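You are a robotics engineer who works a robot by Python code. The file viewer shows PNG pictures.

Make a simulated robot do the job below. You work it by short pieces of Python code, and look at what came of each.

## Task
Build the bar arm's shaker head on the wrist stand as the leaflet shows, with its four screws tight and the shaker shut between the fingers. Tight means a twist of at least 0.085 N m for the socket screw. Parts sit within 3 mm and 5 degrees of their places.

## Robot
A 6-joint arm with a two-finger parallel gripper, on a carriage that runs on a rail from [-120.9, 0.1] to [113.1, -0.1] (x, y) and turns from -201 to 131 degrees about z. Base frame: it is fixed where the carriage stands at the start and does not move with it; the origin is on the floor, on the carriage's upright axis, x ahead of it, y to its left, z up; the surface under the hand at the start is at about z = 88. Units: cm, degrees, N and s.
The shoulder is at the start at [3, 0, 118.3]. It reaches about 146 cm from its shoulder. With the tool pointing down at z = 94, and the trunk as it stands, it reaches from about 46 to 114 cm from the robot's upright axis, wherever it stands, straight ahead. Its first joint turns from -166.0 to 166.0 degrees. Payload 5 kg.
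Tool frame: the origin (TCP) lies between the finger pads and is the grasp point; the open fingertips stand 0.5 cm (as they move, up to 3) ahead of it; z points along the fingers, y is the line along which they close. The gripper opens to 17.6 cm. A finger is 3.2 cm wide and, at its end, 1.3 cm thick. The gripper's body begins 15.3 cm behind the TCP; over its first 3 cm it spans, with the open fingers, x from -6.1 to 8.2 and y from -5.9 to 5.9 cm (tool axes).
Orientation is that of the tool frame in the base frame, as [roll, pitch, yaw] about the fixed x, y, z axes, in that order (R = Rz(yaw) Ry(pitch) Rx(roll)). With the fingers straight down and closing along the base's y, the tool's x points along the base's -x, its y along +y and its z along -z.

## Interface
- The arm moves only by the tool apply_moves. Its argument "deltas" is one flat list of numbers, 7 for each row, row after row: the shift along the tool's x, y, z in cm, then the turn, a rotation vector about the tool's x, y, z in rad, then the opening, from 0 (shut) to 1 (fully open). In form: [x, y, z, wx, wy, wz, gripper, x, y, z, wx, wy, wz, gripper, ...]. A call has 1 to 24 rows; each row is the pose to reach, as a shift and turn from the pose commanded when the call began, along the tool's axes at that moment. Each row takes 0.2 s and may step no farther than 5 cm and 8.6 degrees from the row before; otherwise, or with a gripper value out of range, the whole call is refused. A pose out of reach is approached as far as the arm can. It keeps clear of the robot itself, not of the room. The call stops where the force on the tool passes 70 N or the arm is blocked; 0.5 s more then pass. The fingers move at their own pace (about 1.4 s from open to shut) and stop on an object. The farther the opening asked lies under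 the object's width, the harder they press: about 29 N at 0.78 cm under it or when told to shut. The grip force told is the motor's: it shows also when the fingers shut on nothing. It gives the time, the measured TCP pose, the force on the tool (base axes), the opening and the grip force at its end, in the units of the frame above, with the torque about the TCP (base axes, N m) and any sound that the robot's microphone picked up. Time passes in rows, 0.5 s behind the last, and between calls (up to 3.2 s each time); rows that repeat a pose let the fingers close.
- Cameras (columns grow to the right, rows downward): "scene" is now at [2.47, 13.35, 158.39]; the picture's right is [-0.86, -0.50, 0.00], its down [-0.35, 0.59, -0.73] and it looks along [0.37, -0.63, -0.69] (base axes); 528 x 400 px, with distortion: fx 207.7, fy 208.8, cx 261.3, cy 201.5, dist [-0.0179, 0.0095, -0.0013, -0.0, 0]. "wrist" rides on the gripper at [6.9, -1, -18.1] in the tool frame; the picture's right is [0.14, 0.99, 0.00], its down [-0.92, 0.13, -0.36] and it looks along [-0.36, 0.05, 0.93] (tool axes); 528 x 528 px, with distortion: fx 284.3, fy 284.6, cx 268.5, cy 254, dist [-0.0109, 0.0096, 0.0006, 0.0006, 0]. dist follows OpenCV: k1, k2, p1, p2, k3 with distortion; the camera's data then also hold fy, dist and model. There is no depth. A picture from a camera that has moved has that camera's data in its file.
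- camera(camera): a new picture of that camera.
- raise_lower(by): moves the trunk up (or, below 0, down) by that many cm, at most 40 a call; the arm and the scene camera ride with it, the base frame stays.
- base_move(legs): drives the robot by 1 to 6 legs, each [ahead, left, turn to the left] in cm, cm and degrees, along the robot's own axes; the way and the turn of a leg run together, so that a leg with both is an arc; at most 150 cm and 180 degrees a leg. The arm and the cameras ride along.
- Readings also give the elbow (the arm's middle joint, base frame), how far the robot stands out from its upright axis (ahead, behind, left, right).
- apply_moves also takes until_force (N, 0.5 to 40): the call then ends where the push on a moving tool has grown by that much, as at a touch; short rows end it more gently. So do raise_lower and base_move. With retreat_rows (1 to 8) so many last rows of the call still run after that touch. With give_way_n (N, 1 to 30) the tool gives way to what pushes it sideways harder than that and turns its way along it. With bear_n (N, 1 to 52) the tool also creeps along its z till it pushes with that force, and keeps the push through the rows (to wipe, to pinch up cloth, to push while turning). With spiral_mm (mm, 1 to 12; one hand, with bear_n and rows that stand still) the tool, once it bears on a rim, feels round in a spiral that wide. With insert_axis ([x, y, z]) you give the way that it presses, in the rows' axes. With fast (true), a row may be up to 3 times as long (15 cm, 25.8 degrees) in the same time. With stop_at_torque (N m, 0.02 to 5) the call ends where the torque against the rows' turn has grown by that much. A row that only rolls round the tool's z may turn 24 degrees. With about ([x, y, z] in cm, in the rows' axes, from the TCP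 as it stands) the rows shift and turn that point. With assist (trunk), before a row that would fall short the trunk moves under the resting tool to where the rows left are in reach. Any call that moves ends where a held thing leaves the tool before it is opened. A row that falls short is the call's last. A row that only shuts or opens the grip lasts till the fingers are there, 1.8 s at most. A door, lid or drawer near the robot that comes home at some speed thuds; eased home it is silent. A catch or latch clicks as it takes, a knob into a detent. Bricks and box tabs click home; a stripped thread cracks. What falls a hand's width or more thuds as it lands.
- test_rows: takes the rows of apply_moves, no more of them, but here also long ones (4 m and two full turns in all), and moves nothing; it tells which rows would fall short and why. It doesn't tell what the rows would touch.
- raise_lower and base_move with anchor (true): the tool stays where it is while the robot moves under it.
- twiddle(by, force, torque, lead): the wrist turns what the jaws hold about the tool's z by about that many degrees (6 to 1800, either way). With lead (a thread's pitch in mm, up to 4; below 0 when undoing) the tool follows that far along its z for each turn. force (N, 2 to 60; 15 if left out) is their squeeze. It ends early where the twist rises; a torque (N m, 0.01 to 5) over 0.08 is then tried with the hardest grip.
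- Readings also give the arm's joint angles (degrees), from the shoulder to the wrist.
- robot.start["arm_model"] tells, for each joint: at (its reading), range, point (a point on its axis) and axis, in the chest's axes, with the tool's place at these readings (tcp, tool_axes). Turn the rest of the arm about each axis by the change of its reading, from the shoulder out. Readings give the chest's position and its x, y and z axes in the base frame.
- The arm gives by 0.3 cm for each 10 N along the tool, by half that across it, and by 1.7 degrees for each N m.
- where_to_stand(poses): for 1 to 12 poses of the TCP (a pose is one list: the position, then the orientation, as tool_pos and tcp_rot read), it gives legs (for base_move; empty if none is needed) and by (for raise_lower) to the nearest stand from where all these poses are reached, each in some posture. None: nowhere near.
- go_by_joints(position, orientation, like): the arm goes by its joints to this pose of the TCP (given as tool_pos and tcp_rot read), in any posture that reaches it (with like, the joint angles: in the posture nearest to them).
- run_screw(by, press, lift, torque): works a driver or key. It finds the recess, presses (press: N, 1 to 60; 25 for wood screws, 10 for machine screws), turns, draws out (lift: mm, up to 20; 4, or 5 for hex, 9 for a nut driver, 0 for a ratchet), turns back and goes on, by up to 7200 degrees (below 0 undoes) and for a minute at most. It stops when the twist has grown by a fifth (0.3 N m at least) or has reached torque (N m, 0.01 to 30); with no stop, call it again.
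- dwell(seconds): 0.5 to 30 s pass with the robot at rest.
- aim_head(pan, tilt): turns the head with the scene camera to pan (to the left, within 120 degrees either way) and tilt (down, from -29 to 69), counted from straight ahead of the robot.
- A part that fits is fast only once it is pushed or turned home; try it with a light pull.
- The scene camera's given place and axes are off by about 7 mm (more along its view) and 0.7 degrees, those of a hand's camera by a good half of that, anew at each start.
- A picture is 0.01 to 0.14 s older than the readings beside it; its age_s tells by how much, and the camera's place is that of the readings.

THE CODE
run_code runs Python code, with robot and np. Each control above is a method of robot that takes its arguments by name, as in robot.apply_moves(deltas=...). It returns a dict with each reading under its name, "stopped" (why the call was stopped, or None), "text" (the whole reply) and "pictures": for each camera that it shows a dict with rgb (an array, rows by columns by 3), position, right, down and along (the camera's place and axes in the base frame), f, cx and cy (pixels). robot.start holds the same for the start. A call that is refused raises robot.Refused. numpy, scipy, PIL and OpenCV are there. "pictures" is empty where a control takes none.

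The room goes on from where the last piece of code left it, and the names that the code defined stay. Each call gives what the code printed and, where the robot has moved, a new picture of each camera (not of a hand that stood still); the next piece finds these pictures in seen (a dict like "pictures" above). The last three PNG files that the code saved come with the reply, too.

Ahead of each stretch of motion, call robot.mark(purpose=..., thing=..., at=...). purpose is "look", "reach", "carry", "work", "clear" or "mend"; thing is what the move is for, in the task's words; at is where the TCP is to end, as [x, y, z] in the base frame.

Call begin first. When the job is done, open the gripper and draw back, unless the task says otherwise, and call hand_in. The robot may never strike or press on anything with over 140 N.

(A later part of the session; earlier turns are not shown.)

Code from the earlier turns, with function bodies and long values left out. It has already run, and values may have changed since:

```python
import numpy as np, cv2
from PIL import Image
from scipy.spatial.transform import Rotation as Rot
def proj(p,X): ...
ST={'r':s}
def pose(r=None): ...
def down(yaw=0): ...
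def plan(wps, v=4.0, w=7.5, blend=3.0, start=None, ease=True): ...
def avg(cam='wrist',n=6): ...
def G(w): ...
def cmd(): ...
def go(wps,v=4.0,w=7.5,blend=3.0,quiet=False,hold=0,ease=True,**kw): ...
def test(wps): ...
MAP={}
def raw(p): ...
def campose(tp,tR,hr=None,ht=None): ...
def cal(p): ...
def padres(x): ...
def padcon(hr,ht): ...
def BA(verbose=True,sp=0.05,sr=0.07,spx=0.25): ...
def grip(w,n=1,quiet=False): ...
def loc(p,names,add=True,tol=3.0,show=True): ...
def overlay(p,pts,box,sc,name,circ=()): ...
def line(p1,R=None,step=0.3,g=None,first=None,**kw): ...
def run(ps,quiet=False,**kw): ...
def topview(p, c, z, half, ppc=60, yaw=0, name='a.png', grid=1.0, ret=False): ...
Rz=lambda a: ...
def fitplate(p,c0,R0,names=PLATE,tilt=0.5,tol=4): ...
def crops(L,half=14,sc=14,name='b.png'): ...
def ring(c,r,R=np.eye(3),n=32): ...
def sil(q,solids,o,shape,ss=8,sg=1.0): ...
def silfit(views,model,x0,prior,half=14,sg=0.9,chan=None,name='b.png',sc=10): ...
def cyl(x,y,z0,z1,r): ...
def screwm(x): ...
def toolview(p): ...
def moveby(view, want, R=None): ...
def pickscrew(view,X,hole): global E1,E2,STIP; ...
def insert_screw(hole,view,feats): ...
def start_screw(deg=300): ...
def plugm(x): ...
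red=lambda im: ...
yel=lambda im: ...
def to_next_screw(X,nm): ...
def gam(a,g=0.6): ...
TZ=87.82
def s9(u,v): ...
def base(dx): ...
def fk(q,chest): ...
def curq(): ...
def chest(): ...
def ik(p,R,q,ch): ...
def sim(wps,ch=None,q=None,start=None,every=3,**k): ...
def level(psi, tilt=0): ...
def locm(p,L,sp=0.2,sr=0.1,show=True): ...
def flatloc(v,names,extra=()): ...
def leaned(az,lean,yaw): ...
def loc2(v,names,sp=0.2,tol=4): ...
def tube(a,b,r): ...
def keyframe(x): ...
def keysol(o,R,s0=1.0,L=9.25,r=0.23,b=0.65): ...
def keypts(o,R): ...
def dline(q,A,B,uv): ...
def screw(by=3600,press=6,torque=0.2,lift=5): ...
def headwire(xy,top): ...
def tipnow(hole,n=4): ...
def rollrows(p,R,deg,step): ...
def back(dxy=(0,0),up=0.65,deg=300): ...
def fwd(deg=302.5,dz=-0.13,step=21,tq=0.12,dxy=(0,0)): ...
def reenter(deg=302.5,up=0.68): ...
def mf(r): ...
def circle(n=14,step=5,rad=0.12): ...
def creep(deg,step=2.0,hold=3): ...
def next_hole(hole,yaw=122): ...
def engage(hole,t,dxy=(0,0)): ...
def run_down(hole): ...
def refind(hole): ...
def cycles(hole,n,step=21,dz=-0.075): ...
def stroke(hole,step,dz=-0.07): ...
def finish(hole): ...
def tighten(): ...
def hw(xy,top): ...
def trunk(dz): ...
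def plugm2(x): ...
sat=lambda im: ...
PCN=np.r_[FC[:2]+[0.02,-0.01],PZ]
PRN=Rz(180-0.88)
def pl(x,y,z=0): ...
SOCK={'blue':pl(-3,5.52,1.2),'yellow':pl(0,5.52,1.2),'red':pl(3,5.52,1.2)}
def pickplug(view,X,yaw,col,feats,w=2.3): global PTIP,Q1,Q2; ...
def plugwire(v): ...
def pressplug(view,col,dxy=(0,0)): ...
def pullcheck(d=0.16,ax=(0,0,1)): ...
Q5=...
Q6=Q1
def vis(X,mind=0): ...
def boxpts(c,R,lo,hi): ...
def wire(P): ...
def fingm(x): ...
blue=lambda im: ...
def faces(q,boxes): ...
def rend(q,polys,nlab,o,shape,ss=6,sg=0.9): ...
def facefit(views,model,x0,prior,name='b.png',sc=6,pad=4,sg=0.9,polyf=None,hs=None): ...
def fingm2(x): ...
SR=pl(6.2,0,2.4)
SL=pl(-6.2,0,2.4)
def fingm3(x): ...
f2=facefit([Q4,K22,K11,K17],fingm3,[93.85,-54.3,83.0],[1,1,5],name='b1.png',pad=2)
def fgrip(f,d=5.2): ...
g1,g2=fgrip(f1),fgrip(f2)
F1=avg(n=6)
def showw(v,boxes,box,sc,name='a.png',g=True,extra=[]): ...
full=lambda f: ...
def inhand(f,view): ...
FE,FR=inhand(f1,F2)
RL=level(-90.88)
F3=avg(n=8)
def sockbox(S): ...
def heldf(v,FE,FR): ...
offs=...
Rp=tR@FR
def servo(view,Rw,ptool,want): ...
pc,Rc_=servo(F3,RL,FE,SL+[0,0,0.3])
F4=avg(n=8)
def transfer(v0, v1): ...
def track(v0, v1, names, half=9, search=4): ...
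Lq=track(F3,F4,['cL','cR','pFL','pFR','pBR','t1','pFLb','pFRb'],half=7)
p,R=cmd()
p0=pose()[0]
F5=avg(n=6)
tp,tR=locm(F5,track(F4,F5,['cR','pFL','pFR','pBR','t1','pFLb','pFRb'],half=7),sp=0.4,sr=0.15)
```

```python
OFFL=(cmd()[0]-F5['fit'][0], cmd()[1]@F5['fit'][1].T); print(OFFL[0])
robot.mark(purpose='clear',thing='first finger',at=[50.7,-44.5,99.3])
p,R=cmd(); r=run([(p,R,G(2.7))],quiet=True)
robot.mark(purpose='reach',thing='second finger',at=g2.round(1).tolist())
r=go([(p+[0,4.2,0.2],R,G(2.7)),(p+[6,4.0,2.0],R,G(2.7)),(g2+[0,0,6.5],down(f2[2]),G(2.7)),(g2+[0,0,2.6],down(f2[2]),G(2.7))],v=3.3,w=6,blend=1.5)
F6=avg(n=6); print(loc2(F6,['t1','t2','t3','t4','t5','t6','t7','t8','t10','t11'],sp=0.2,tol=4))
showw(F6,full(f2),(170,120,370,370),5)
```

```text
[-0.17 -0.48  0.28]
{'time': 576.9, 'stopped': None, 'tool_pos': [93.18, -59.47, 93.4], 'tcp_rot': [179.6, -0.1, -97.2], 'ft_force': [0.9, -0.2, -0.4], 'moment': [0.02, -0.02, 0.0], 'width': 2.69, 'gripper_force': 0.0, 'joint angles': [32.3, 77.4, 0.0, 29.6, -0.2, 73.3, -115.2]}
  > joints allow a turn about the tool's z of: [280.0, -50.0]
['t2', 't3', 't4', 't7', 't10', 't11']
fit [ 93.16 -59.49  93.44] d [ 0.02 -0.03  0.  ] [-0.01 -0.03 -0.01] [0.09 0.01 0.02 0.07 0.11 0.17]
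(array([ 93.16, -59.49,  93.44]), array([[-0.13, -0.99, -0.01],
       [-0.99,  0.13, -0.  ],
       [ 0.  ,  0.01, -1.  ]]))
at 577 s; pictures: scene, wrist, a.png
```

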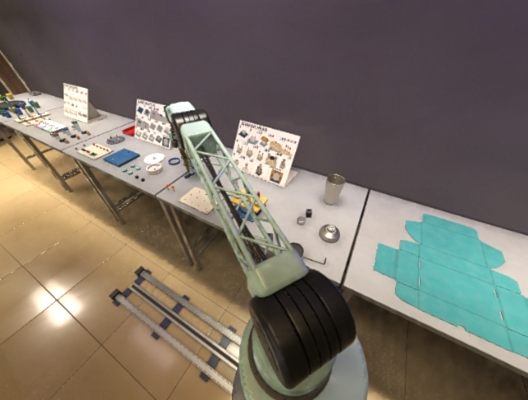

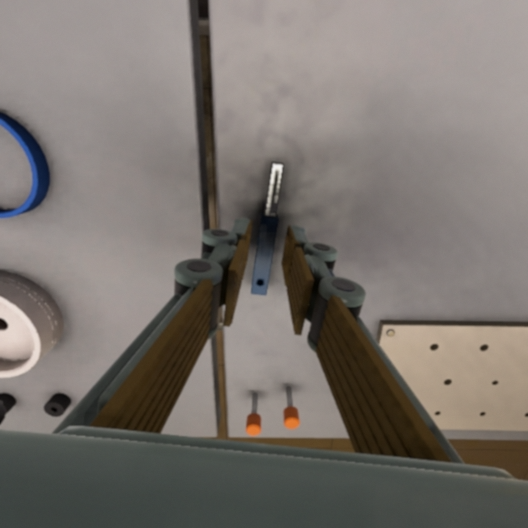

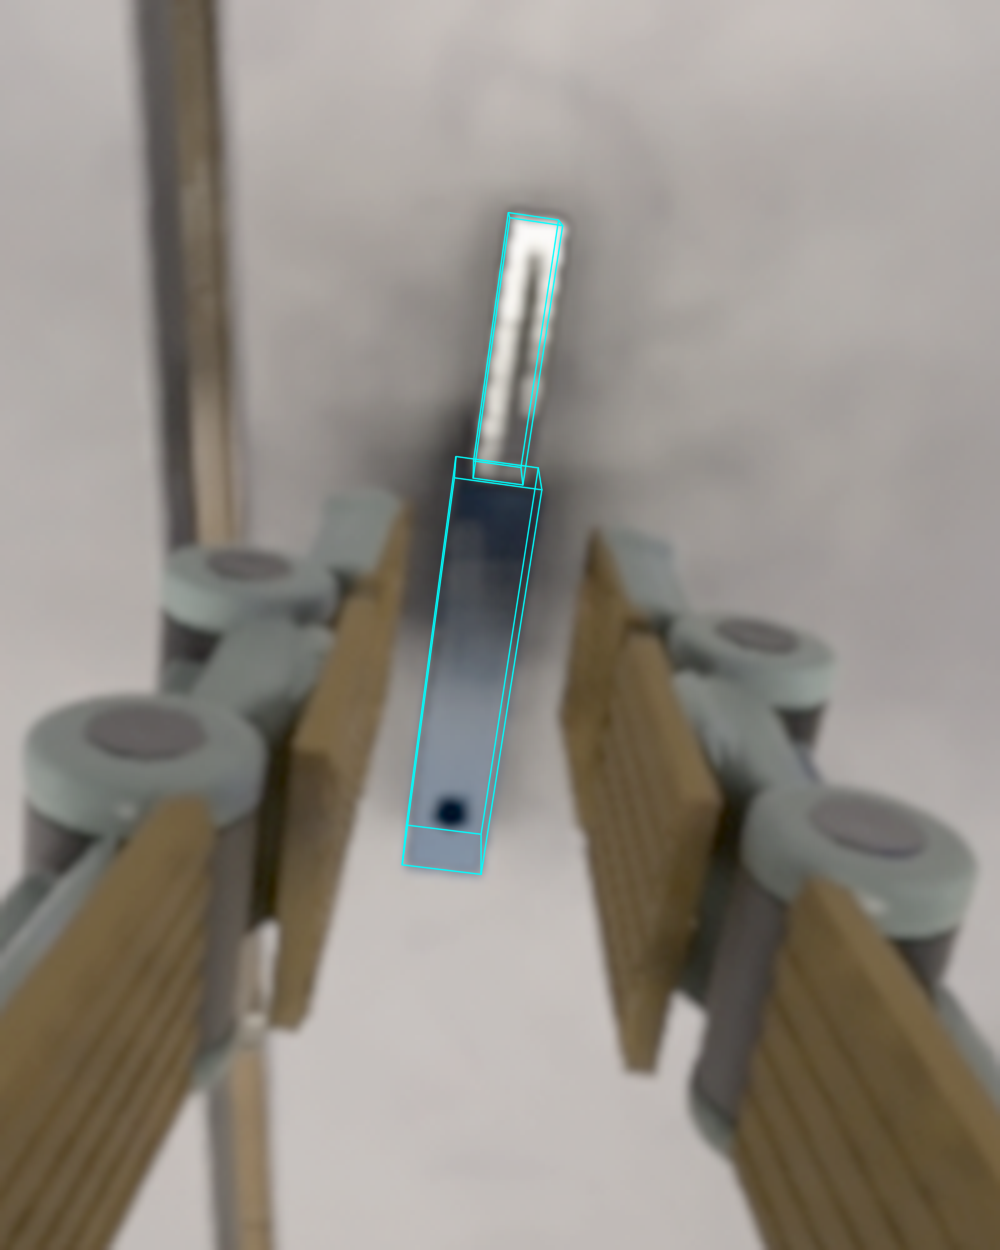

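```python
pc,Rq=servo(F6,down(f2[2]),np.zeros(3),g2)
r=line(pc,R=Rq,step=0.6,until_force=6,quiet=True)
r=grip(0.9,quiet=True); r=grip(0)
F7=avg(n=6); loc2(F7,['t1','t2','t3','t4','t7','t10','t11'],sp=0.2,tol=2)
showw(F7,full(f2),(200,140,340,330),4,name='b.png')
FE,FR=inhand(f2,F7); print(FE,FR.round(3)); FE[1]=0
assert abs(ST['r']['width']-1.41)<0.1
tgt=SR+[0,0,0.8]-RL@FE+np.array([-0.15,-0.45,0.22]); print(tgt)
robot.mark(purpose='carry',thing='second finger',at=[38.3,-48.1,99.0])
p,R=cmd(); RLc=Rot.from_rotvec(np.radians([0.3,-0.15,0.25])).as_matrix()@RL
wps=[(p+[0,0,5.5],R,0),(np.array([57,-43.6,103.5]),level(-91,8),0),(np.array([40.5,-44.2,103.5]),RLc,0),(tgt+[0,0,1.0],RLc,0),(tgt,RLc,0)]
ps=plan(wps,3.2,5.5,1.6,start=cmd())
for a,Ra,g in ps[-12:]: print(a.round(1),(a+Ra@FE).round(1))
r=run(ps)
F8=avg(n=8)
showw(F8,sockbox(SL)+sockbox(SR)+heldf(F8,FE,FR),(80,140,340,430),4)
```

```text
{'time': 579.7, 'stopped': None, 'tool_pos': [93.28, -59.4, 90.84], 'tcp_rot': [-179.9, 0.2, -97.3], 'ft_force': [-0.1, -0.2, -0.2], 'moment': [-0.01, -0.02, 0.01], 'width': 1.38, 'gripper_force': 28.7, 'joint angles': [32.5, 78.7, 0.0, 29.6, 0.3, 71.8, -115.4]}
  > mean force: [0.36, -0.09, 0.07]
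  > joints allow a turn about the tool's z of: [280.0, -50.0]
['t2', 't3', 't7']
fit [ 93.26 -59.5   90.95] d [-0.03 -0.06  0.11] [0.01 0.   0.02] [0.07 0.05 0.03]
[-5.23  0.08  2.4 ] [[-1.  0. -0.]
 [ 0.  1. -0.]
 [ 0. -0. -1.]]
[ 38.13 -48.64 102.45]
[ 63.6 -46.5 102.3] [ 63.7 -46.7  96.5]
[ 61.3 -45.5 102.7] [ 61.3 -46.2  97. ]
[ 58.9 -44.4 103.1] [ 58.9 -45.7  97.5]
[ 56.4 -43.7 103.5] [ 56.4 -45.4  98. ]
[ 53.4 -43.7 103.5] [ 53.4 -45.5  98. ]
[ 50.3 -43.8 103.5] [ 50.3 -45.8  98.1]
[ 47.3 -44.  103.5] [ 47.3 -46.   98.1]
[ 44.2 -44.1 103.5] [ 44.2 -46.3  98.2]
[ 41.3 -44.3 103.5] [ 41.3 -46.6  98.2]
[ 39.4 -46.3 103.5] [ 39.4 -48.7  98.2]
[ 38.3 -48.3 103.2] [ 38.3 -50.6  98. ]
[ 38.1 -48.6 102.4] [ 38.1 -51.   97.2]
{'time': 586.0, 'stopped': None, 'tool_pos': [38.37, -48.34, 102.48], 'tcp_rot': [-178.0, -89.5, -93.0], 'ft_force': [0.3, 0.7, -0.8], 'moment': [0.02, 0.01, 0.01], 'width': 1.38, 'gripper_force': 28.3, 'joint angles': [21.1, 69.2, 0.0, 142.2, -107.8, 100.0, 29.8]}
  > joints allow a turn about the tool's z of: [140.0, -200.0]
at 586 s; pictures: scene, wrist, b.png, a.png
```

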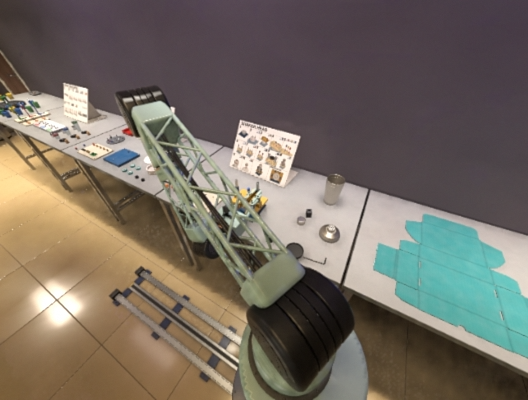

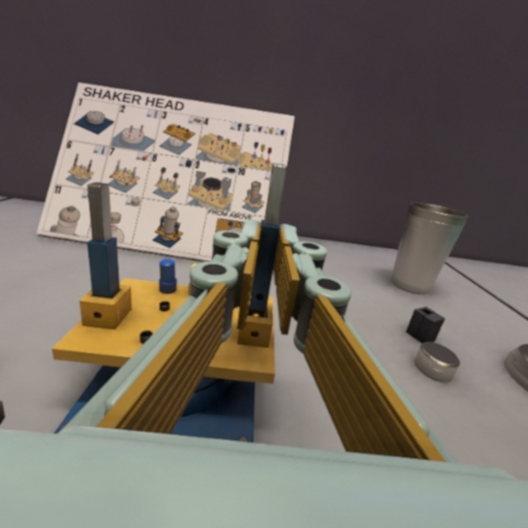

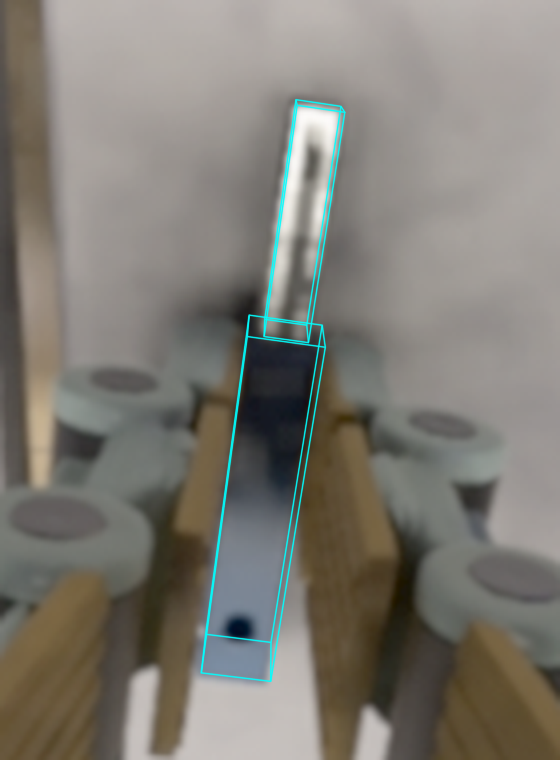

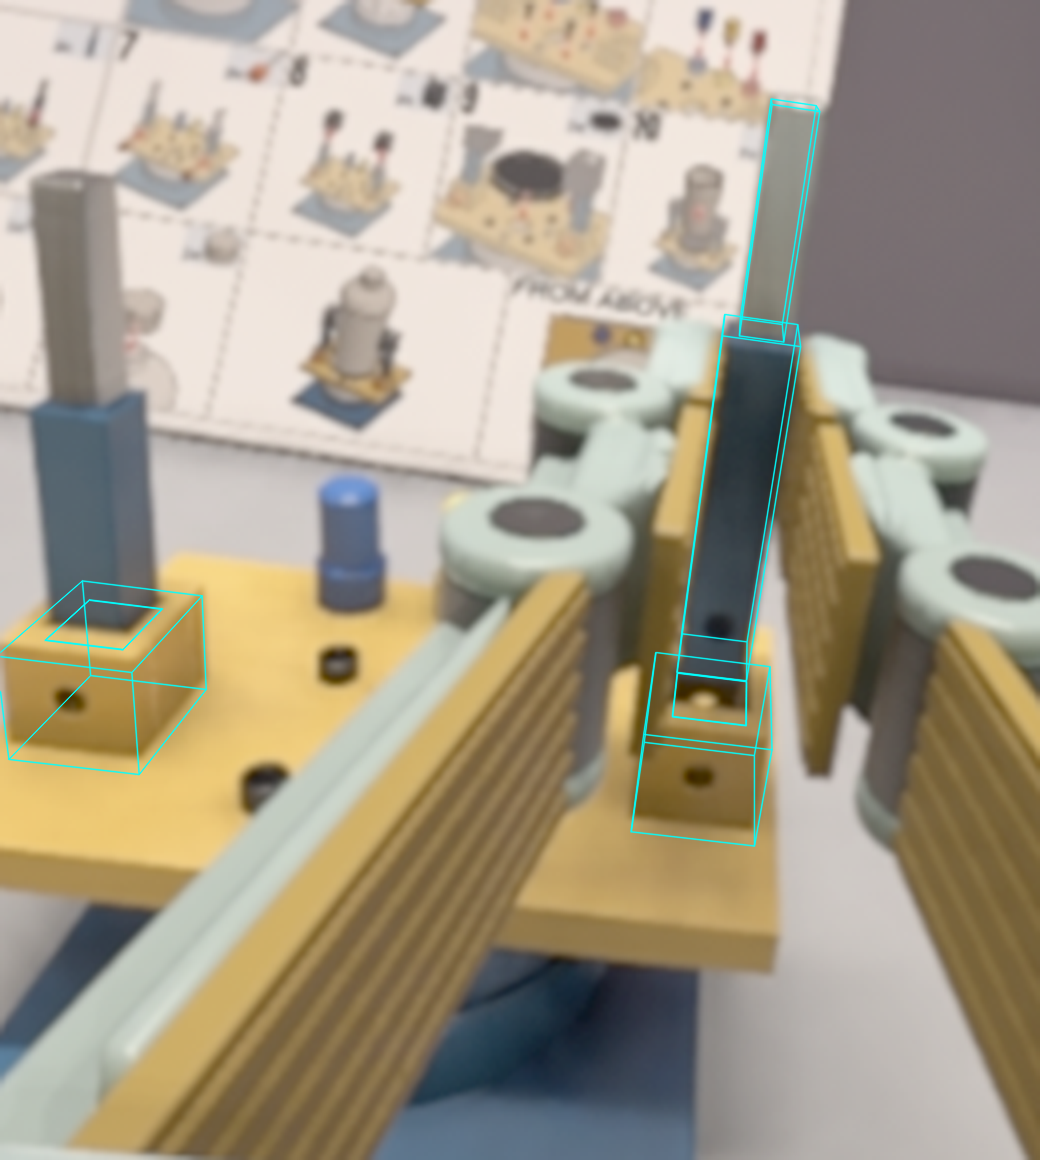

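```python
MAP['pBL']=pl(-8,6.85,0); MAP['plB']=SOCK['blue']+[0,0,1.97]; MAP['hBLt']=np.r_[MAP['hBL'][:2],94.3]
def showfeat(v,names,name='a.png'):
    ims=[]
    for n in names:
        uv=proj(cal(v),MAP[n])[0]; o=np.clip(uv.round().astype(int)-14,0,500)
        I=np.array(Image.fromarray(gam(v['rgb'][o[1]:o[1]+28,o[0]:o[0]+28])).resize((336,336),Image.LANCZOS)); c=((uv-o+.5)*12-.5).round().astype(int)
        cv2.drawMarker(I,(int(c[0]),int(c[1])),(255,0,0),cv2.MARKER_CROSS,14,1); cv2.putText(I,n,(4,16),0,0.5,(255,0,0)); ims.append(I); k=len(ims)-1; print(n,c+[336*(k%4),336*(k//4)])
    ims+=[np.zeros_like(ims[0])]*(-len(ims)%4)
    Image.fromarray(np.vstack([np.hstack(ims[i:i+4]) for i in range(0,len(ims),4)])).save(name)
transfer(F4,F8); showfeat(F8,['cL','cR','pFL','pFR','pBL','plB','hBLt','pFRb'])
```

```text
cL [171 169]
cR [509 178]
pFL [850 178]
pFR [1178  177]
pBL [169 508]
plB [513 511]
hBLt [841 512]
pFRb [1177  514]
at 586 s; pictures: a.png
```

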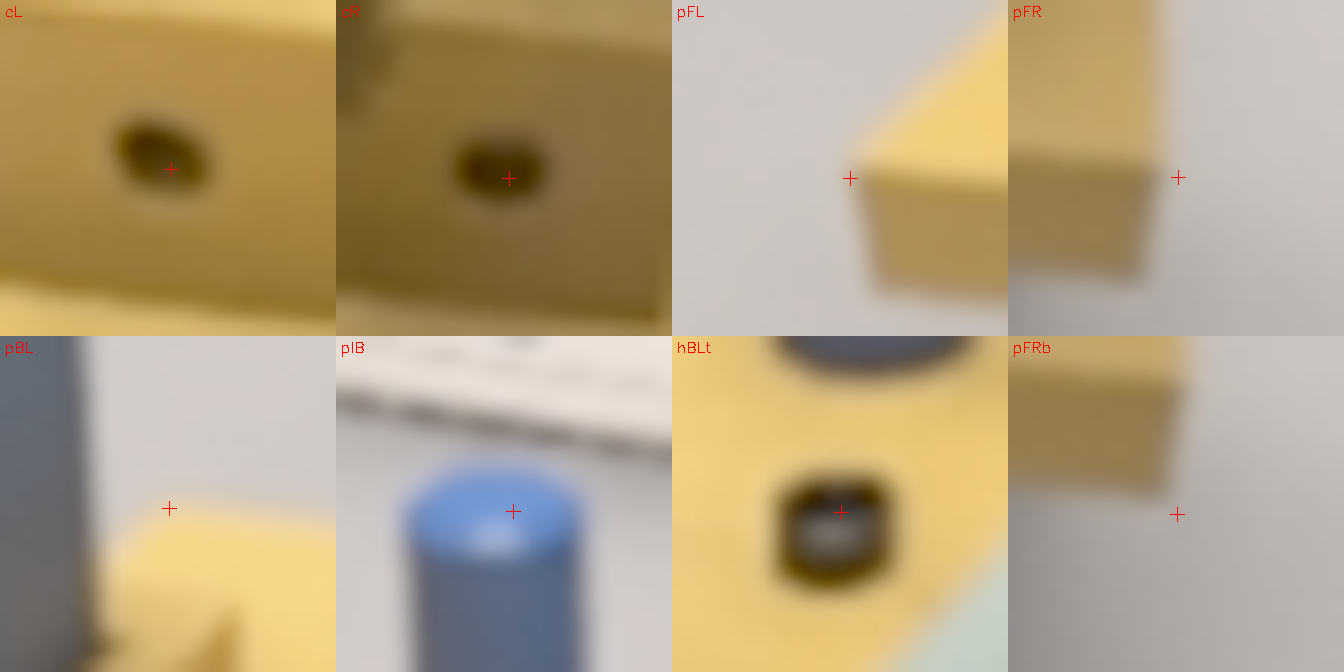

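```python
def picks(v,d):  # name: (picked - marker) in the 12x crops
    q=cal(v); return [(n,proj(q,MAP[n])[0]+np.array(o)/12) for n,o in d.items()]
Lq=picks(F8,{'cL':(162-171,159-169),'cR':(500-509,171-178),'pFL':(851-850,165-178),'pFR':(1163-1178,171-177),'pBL':(158-169,497-508),'plB':(495-513,511-511),'hBLt':(835-841,510-512),'pFRb':(1166-1177,501-514)})
tp,tR=locm(F8,Lq,sp=0.4,sr=0.15); print('end',tp+tR@FE,'SR',SR,np.degrees(Rot.from_matrix(tR@RL.T).as_rotvec()))
pc,Rq=servo(F8,RL,FE,SR+[0,0,0.3])
r=go([(pc,Rq,0)],v=0.5,w=2)
F9=avg(n=8); transfer(F8,F9)
Lq=track(F8,F9,['cL','cR','pFL','pFR','pBL','plB','hBLt','pFRb','pFLb'],half=7); tp,tR=locm(F9,Lq,sp=0.4,sr=0.15)
print('end',tp+tR@FE,'SR',SR,np.degrees(Rot.from_matrix(tR@RL.T).as_rotvec()))
showw(F9,sockbox(SR)+heldf(F9,FE,FR),(225,280,295,355),12)
```

```text
fit [ 38.33 -48.03 102.29] d [-0.03  0.29 -0.12] [-0.01  0.27 -0.24] [0.33 0.19 0.43 0.34 0.45 1.04 0.46 0.3 ]
end [ 38.26 -50.38  97.04] SR [ 38.25 -50.59  96.2 ] [ 0.55  0.21 -0.32]
{'time': 586.9, 'stopped': None, 'tool_pos': [38.23, -48.57, 101.72], 'tcp_rot': [-97.0, -89.7, -173.4], 'ft_force': [0.4, -0.4, -1.1], 'moment': [-0.01, -0.02, -0.02], 'width': 1.38, 'gripper_force': 27.7, 'joint angles': [21.5, 70.2, 0.0, 141.9, -108.2, 101.1, 30.6]}
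  > joints allow a turn about the tool's z of: [140.0, -200.0]
['cL', 'cR', 'pFL', 'pFR', 'pBL', 'hBLt', 'pFRb', 'pFLb']
fit [ 38.25 -48.28 101.67] d [ 0.04  0.29 -0.04] [ 0.06  0.11 -0.18] [0.1  0.16 0.16 0.09 1.12 0.1  0.26 0.05]
end [ 38.24 -50.67  96.44] SR [ 38.25 -50.59  96.2 ] [ 0.07 -0.17  0.23]
at 587 s; pictures: scene, wrist, a.png
```

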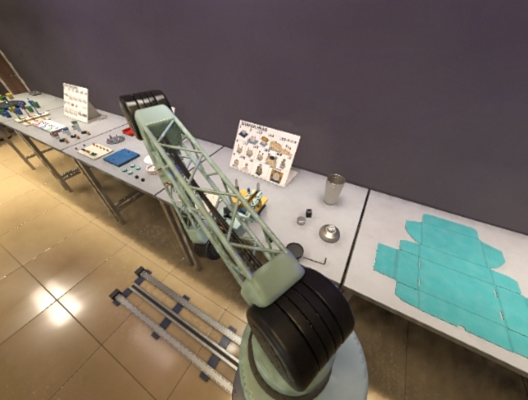

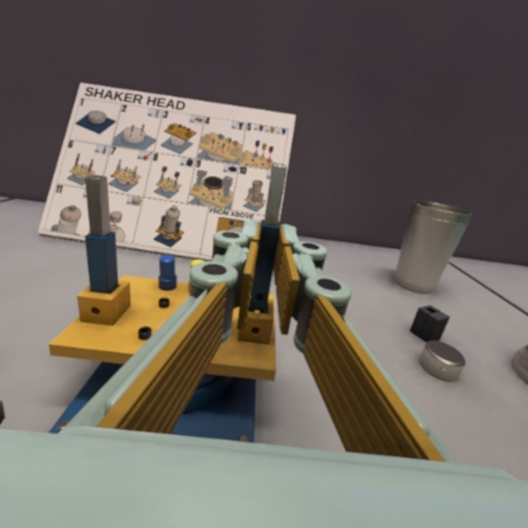

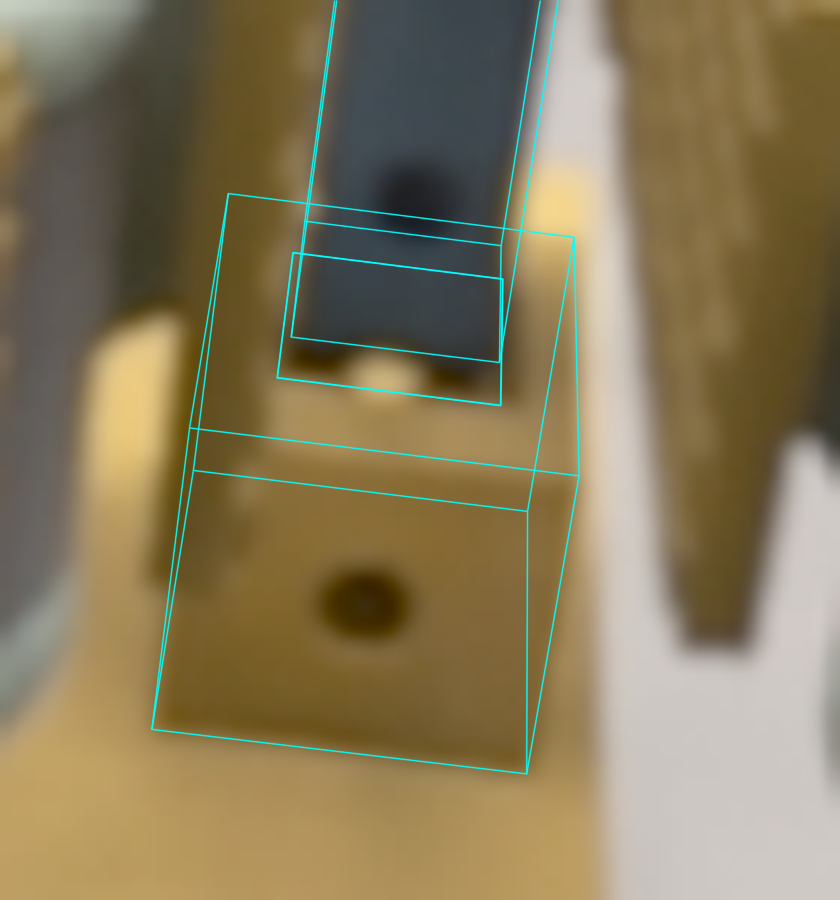

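```python
robot.mark(purpose='work',thing='second finger',at=[38.25,-48.2,99.0])
p,R=cmd(); p0=pose()[0]
r=line(p+[-0.05,0.07,-3.2],step=0.2,first=p+[-0.05,0.07,-0.1],until_force=7)
print(pose()[0]-p0)
F10=avg(n=6); transfer(F9,F10); tp,tR=locm(F10,track(F9,F10,['cL','pFL','hBLt','pFLb','plB','cR'],half=7),sp=0.4,sr=0.15); print('end',tp+tR@FE)
showw(F10,sockbox(SR)+heldf(F10,FE,FR),(215,150,315,355),5)
```

```text
{'time': 588.1, 'stopped': "stopped in row 4: the force on the tool changed by as much as was asked; the commanded pose now lies on the row's line, as far along as the tool got", 'tool_pos': [38.1, -48.53, 101.68], 'tcp_rot': [-106.1, -89.6, -164.3], 'ft_force': [-0.5, 0.0, -0.3], 'moment': [0.0, 0.04, -0.02], 'width': 1.38, 'gripper_force': 28.6, 'joint angles': [21.5, 70.5, 0.0, 142.0, -108.1, 101.1, 30.9]}
  > joints allow a turn about the tool's z of: [140.0, -200.0]
  > stopped in row 4: the force on the tool changed by as much as was asked; the commanded pose now lies on the row's line, as far along as the tool got
[-0.13  0.04 -0.04]
['cL', 'pFL', 'hBLt', 'pFLb', 'plB', 'cR']
fit [ 38.07 -48.21 101.48] d [-0.06  0.28 -0.2 ] [-0.01 -0.01 -0.06] [0.09 0.01 0.19 0.07 0.19 0.09]
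end [ 38.09 -50.6   96.26]
at 588 s; pictures: scene, wrist, a.png
```

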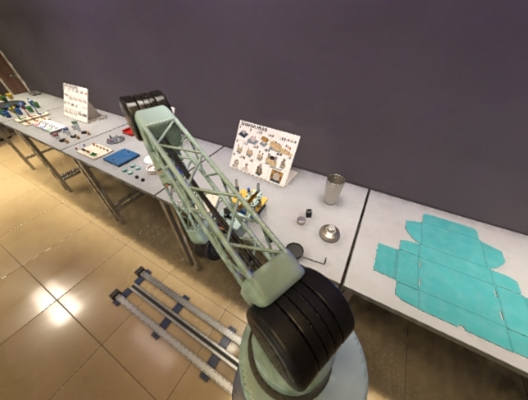

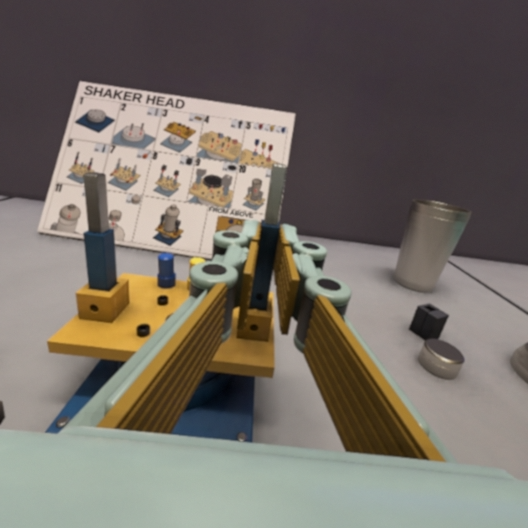

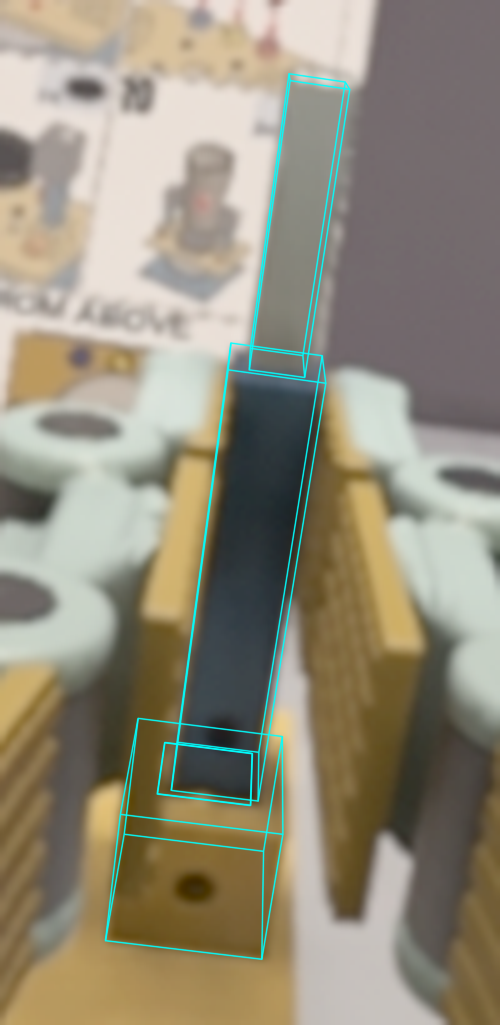

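```python
p,R=cmd(); p0=pose()[0]
r=line(p+[0.12,0,-2.9],step=0.2,first=p+[0.12,0,0.08],until_force=7)
print(pose()[0]-p0)
F11=avg(n=6); transfer(F10,F11); tp,tR=locm(F11,track(F10,F11,['cL','pFL','hBLt','pFLb','plB','cR'],half=7),sp=0.4,sr=0.15); print('end',tp+tR@FE)
showw(F11,sockbox(SR)+heldf(F11,FE,FR),(215,150,315,355),5)
```

```text
{'time': 591.7, 'stopped': "stopped in row 15: the force on the tool changed by as much as was asked; the commanded pose now lies on the row's line, as far along as the tool got", 'tool_pos': [38.16, -48.56, 99.18], 'tcp_rot': [-98.3, -89.7, -172.1], 'ft_force': [0.3, 0.2, 1.1], 'moment': [0.02, 0.0, 0.02], 'width': 1.38, 'gripper_force': 28.1, 'joint angles': [21.3, 72.9, 0.0, 140.3, -107.8, 101.3, 31.7]}
  > joints allow a turn about the tool's z of: [140.0, -200.0]
  > stopped in row 15: the force on the tool changed by as much as was asked; the commanded pose now lies on the row's line, as far along as the tool got
[ 0.06 -0.03 -2.5 ]
['cL', 'pFL', 'hBLt', 'pFLb', 'cR']
fit [ 38.24 -48.16  99.1 ] d [ 0.    0.34 -0.08] [-0.05 -0.07 -0.01] [0.08 0.18 0.2  0.16 0.11]
end [ 38.26 -50.55  93.88]
at 592 s; pictures: scene, wrist, a.png
```

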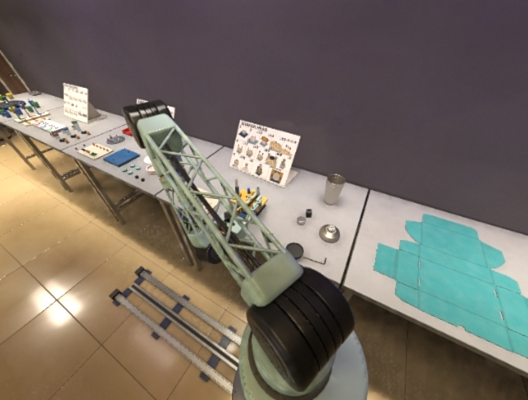

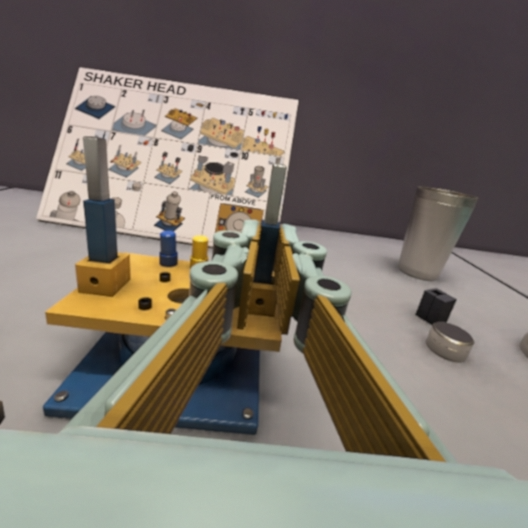

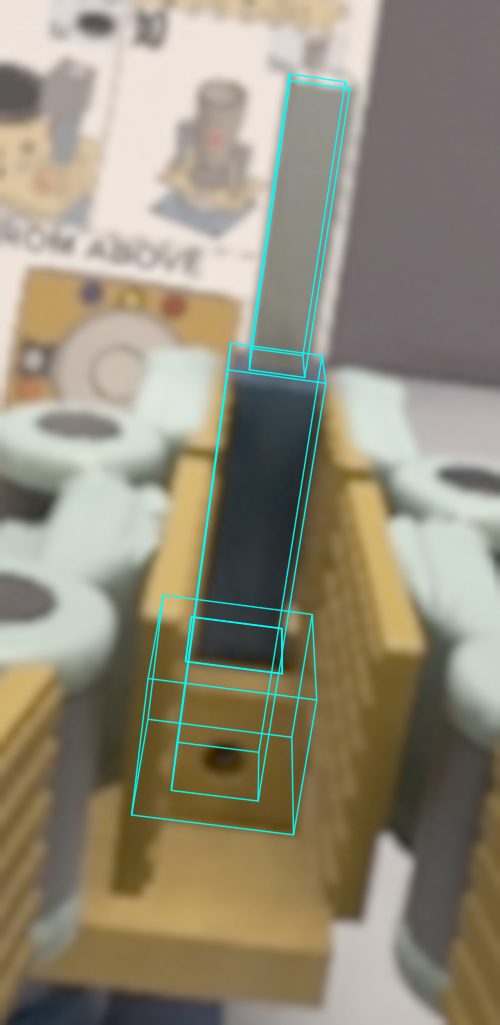

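```python
def headm(x): return [cyl(x[0],x[1],x[2]-x[3],x[2],x[4])]
org=lambda im: np.clip((im[...,0]-im[...,2])/(im[...,0]+im[...,2]+1)*400,0,200)
print(vis([90.48,-41.84,91.5])[:12]); print(vis([94.2,-40.84,91.5])[:12])
n1=silfit([F1,F6,Q5,Q6],headm,[90.48,-41.84,92.3,1.5,0.7],[1,1,1,1,0.2],chan=org,name='b1.png',sc=8); print(n1)
n2=silfit([F1,F6,Q5,Q6],headm,[94.2,-40.84,92.3,1.5,0.7],[1,1,1,1,0.2],chan=org,name='b2.png',sc=8); print(n2)
def pinw(n): return [(np.r_[n[:2],n[2]],n[4],(0,255,0)),(np.r_[n[:2],n[2]-n[3]],n[4],(0,255,0)),(np.r_[n[:2],TZ],0.28,(0,255,0))]
w=dict(Q5); w['rgb']=gam(Q5['rgb']); overlay(w,[],(410,315,480,410),10,'a.png',pinw(n1)+pinw(n2))
```

```text
[(17.9, 'E1', [107, 161], True), (18.8, 'D2', [42, 133], True), (19.4, 'D3', [118, 158], True), (24.6, 'Q1', [472, 372], True), (24.6, 'Q6', [472, 372], True), (25.3, 'A7', [270, 371], True), (26.6, 'Q5', [454, 354], True), (27.1, 'A3', [262, 411], True), (27.3, 'A6', [270, 356], True), (28.9, 'Q4', [184, 406], True), (29.4, 'A2', [262, 392], True), (30.3, 'K22', [59, 160], True)]
[(17.8, 'E1', [45, 158], True), (19.3, 'D3', [60, 154], True), (26.0, 'Q1', [466, 405], True), (26.0, 'Q6', [466, 405], True), (26.7, 'A7', [275, 403], True), (28.0, 'Q5', [450, 386], True), (28.6, 'A6', [274, 387], True), (30.7, 'K22', [30, 147], True), (30.8, 'A2', [266, 418], True), (33.0, 'K21', [49, 146], True), (33.0, 'g21', [49, 146], True), (33.1, 'K11', [30, 198], True)]
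[ 90.49 -41.85  92.14   1.29   0.71]
[ 94.16 -40.87  92.13   1.28   0.72]
at 592 s; pictures: b1.png, b2.png, a.png
```

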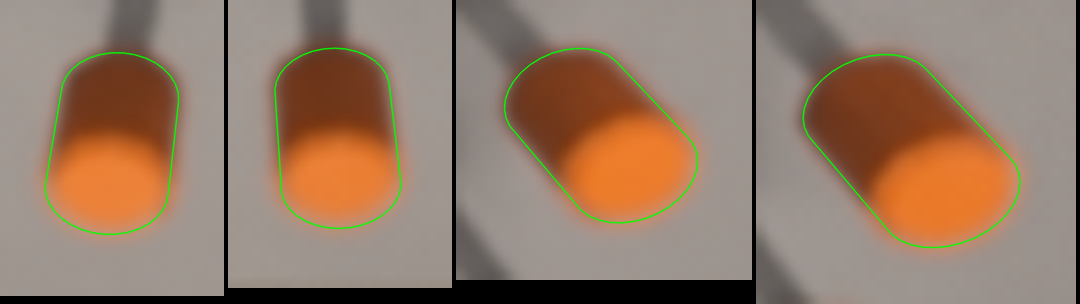

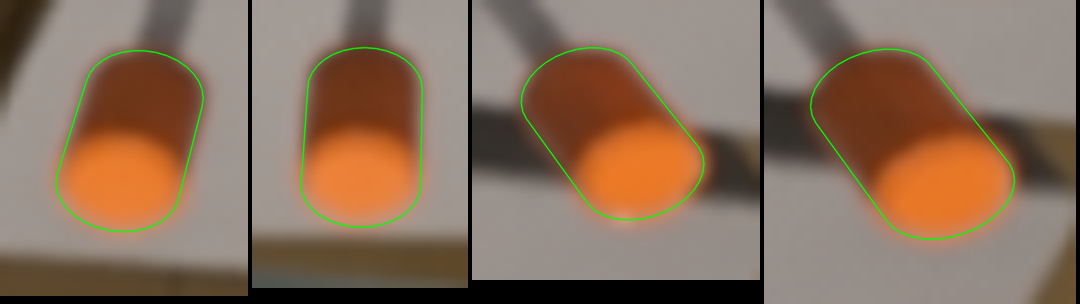

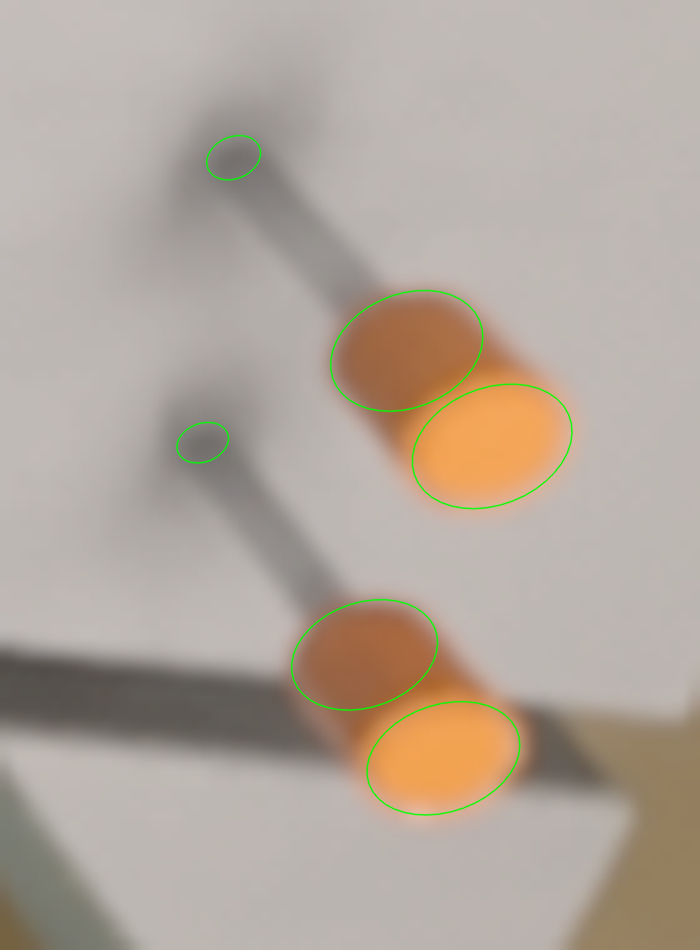

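```python
OFFR=(cmd()[0]-F11['fit'][0], cmd()[1]@F11['fit'][1].T); print(OFFR[0])
YP=89.12
def pgrip(n): return np.r_[n[:2]-0.7*np.array([np.cos(np.radians(YP)),np.sin(np.radians(YP))]),90.83+0.25+2.98]
h1,h2=pgrip(n1),pgrip(n2); print(h1,h2)
robot.mark(purpose='clear',thing='second finger',at=[38.3,-44.0,99.3])
p,R=cmd(); r=run([(p,R,G(2.5))],quiet=True)
robot.mark(purpose='reach',thing='first lock pin',at=h1.round(1).tolist())
wps=[(p+[0,4.6,0.2],R,G(2.5)),(p+[14,5.2,1.8],level(-91,10),G(2.4)),(h1+[0,0,6.0],down(YP),G(2.3)),(h1+[0,0,2.3],down(YP),G(2.3))]
r=go(wps,v=3.3,w=6,blend=1.5)
N1=avg(n=6); print(loc2(N1,['t1','t2','t3','t4','t5','t6','t7','t8','t9','t10','t11'],sp=0.2,tol=4))
w=dict(N1); w['rgb']=gam(N1['rgb']); overlay(w,[],(190,190,330,310),7,'a.png',pinw(n1)+pinw(n2))
```

```text
[-0.08 -0.57  0.08]
[ 90.48 -42.55  94.06] [ 94.15 -41.57  94.06]
{'time': 597.3, 'stopped': None, 'tool_pos': [90.73, -42.62, 96.39], 'tcp_rot': [179.8, -0.1, -90.9], 'ft_force': [-0.2, -1.4, -0.5], 'moment': [-0.05, 0.0, 0.01], 'width': 2.29, 'gripper_force': 0.1, 'joint angles': [25.0, 61.6, 0.0, 63.6, -0.1, 54.9, -114.1]}
  > joints allow a turn about the tool's z of: [280.0, -50.0]
['t2', 't3', 't4', 't7', 't8', 't9', 't10', 't11']
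fit [ 90.7  -42.6   96.46] d [-0.05 -0.03  0.07] [ 0.   -0.    0.06] [0.04 0.05 0.1  0.05 0.11 0.08 0.08 0.06]
(array([ 90.7 , -42.6 ,  96.46]), array([[-0.02, -1.  , -0.  ],
       [-1.  ,  0.02,  0.  ],
       [-0.  ,  0.  , -1.  ]]))
at 597 s; pictures: scene, wrist, a.png
```

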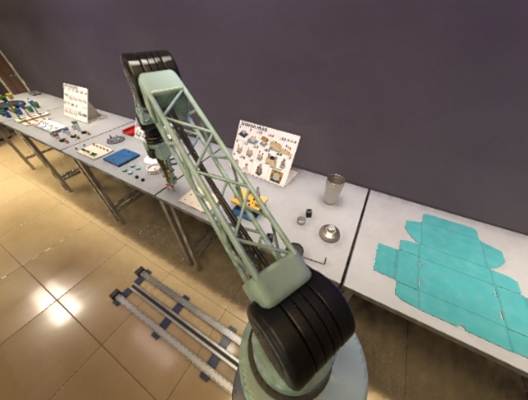

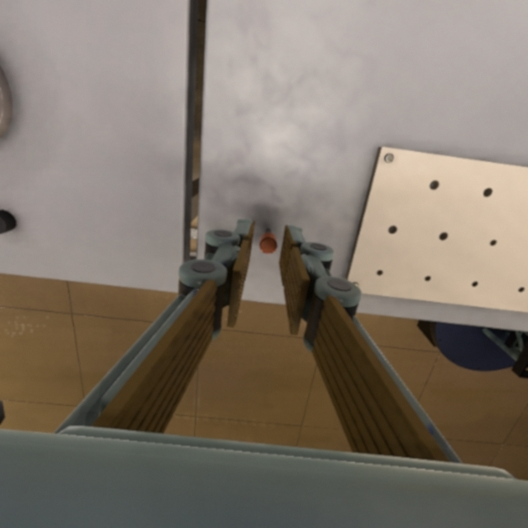

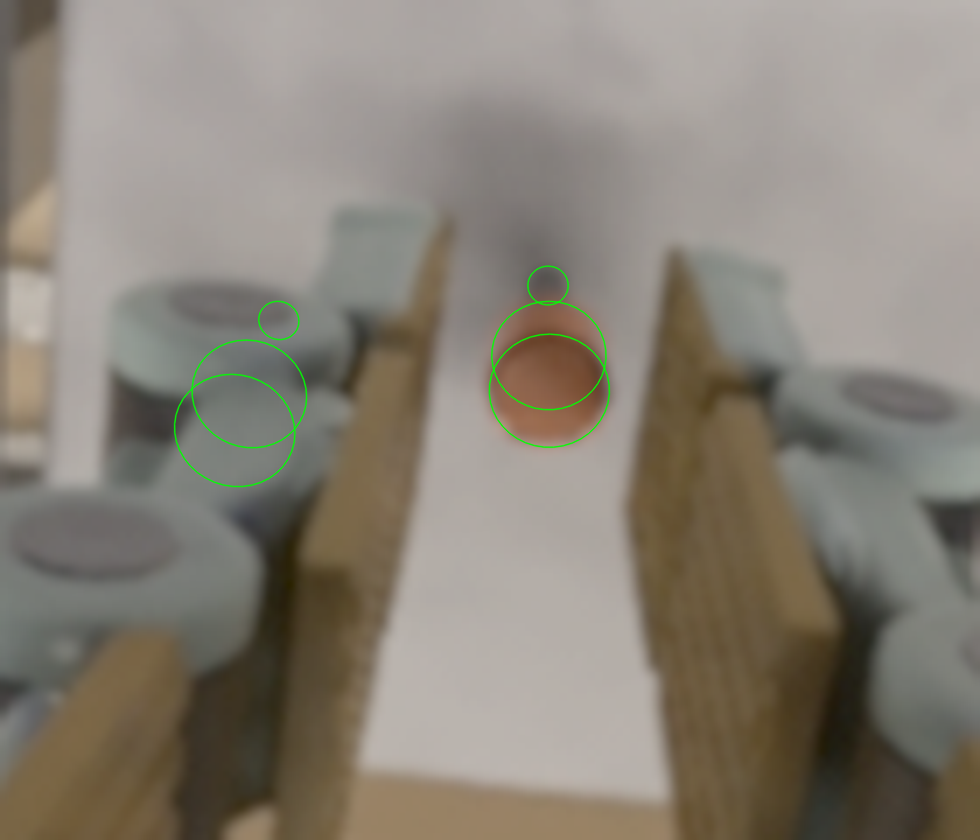

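```python
pc,Rq=servo(N1,down(YP),np.zeros(3),h1); p,R=cmd()
r=go([(np.r_[pc[:2],p[2]-0.5],Rq,None),(pc,Rq,None)],v=0.9,blend=0.3)
TA=['t2','t3','t4','t7','t8','t9','t10','t11']
N2=avg(n=6); tp,tR=loc2(N2,TA,sp=0.2,tol=3); print(h1, tR.T@(np.r_[n1[:2],91.5]-tp))
w=dict(N2); w['rgb']=gam(N2['rgb']); overlay(w,[],(190,190,330,310),7,'a.png',pinw(n1)+pinw(n2))
```

```text
{'time': 598.8, 'stopped': None, 'tool_pos': [90.53, -42.4, 94.0], 'tcp_rot': [179.9, -0.1, -91.0], 'ft_force': [0.4, -0.4, -0.2], 'moment': [0.0, 0.02, 0.01], 'width': 2.29, 'gripper_force': 0.0, 'joint angles': [25.0, 62.7, 0.0, 64.5, 0.0, 52.9, -114.1]}
  > joints allow a turn about the tool's z of: [280.0, -50.0]
['t2', 't3', 't4', 't7', 't8', 't9', 't10', 't11']
fit [ 90.38 -42.46  94.01] d [-0.09 -0.09  0.06] [ 0.   -0.01  0.07] [0.08 0.08 0.01 0.02 0.01 0.13 0.07 0.08]
[ 90.48 -42.55  94.06] [-0.61 -0.11  2.51]
at 599 s; pictures: scene, wrist, a.png
```

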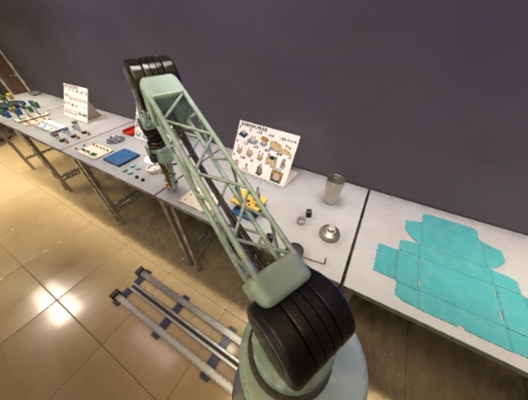

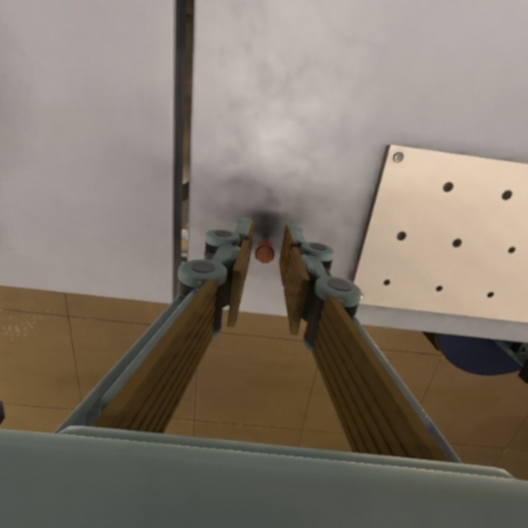

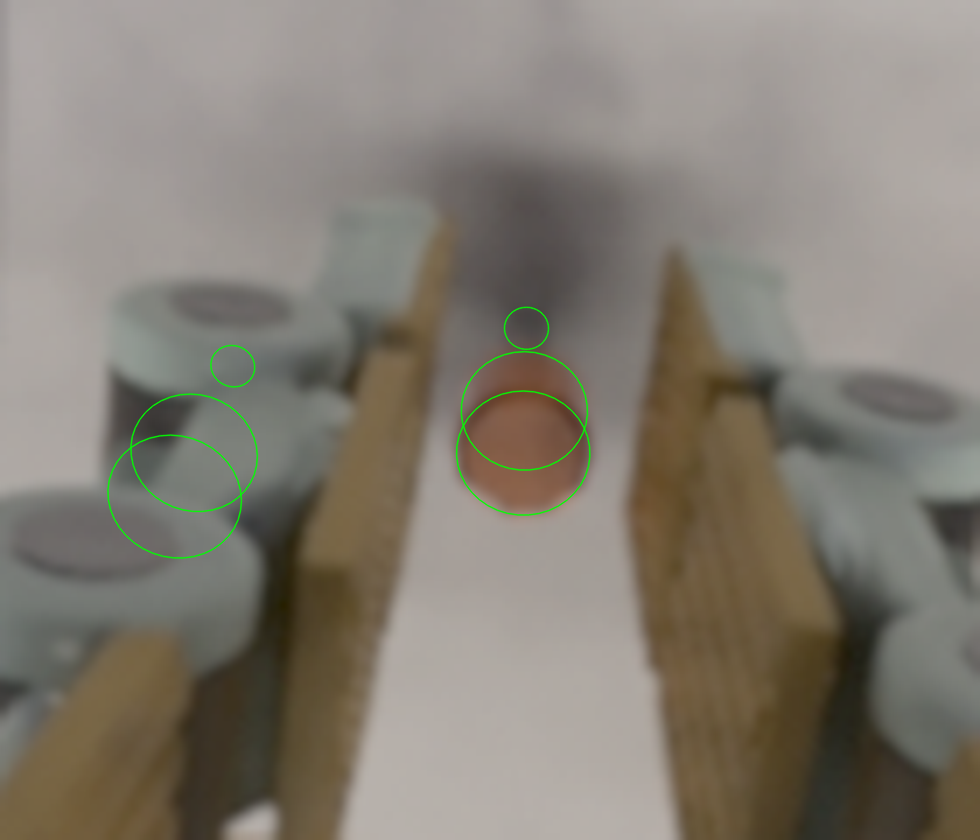

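```python
p,R=cmd(); p=p+[0.08,-0.1,0.03]
r=run([(p,R,G(2.3)),(p,R,G(1.7))],quiet=True); r=grip(0.9,quiet=True); r=grip(0)
N3=avg(n=8); tp,tR=loc2(N3,TA,sp=0.2,tol=3); NT=tR.T@(np.r_[n1[:2],TZ]-tp); NA=tR.T@np.array([0,0,-1.]); print(NT,NA)
w=dict(N3); w['rgb']=gam(N3['rgb']); overlay(w,[],(235,215,295,275),14,'a.png',pinw(n1))
```

```text
{'time': 600.7, 'stopped': None, 'tool_pos': [90.44, -42.58, 93.97], 'tcp_rot': [179.9, -0.1, -91.0], 'ft_force': [-0.7, -0.1, 0.1], 'moment': [0.02, -0.04, 0.0], 'width': 1.47, 'gripper_force': 28.9, 'joint angles': [25.1, 62.8, 0.0, 64.3, 0.0, 53.1, -114.2]}
  > mean force: [-0.05, -0.31, 0.08]
  > joints allow a turn about the tool's z of: [280.0, -50.0]
['t2', 't3', 't4', 't7', 't8', 't9', 't10', 't11']
fit [ 90.44 -42.6   93.97] d [-0.01 -0.01  0.01] [0.01 0.01 0.01] [0.04 0.05 0.07 0.09 0.05 0.09 0.02 0.03]
[-0.75 -0.05  6.15] [ 0. -0.  1.]
at 601 s; pictures: scene, wrist, a.png
```

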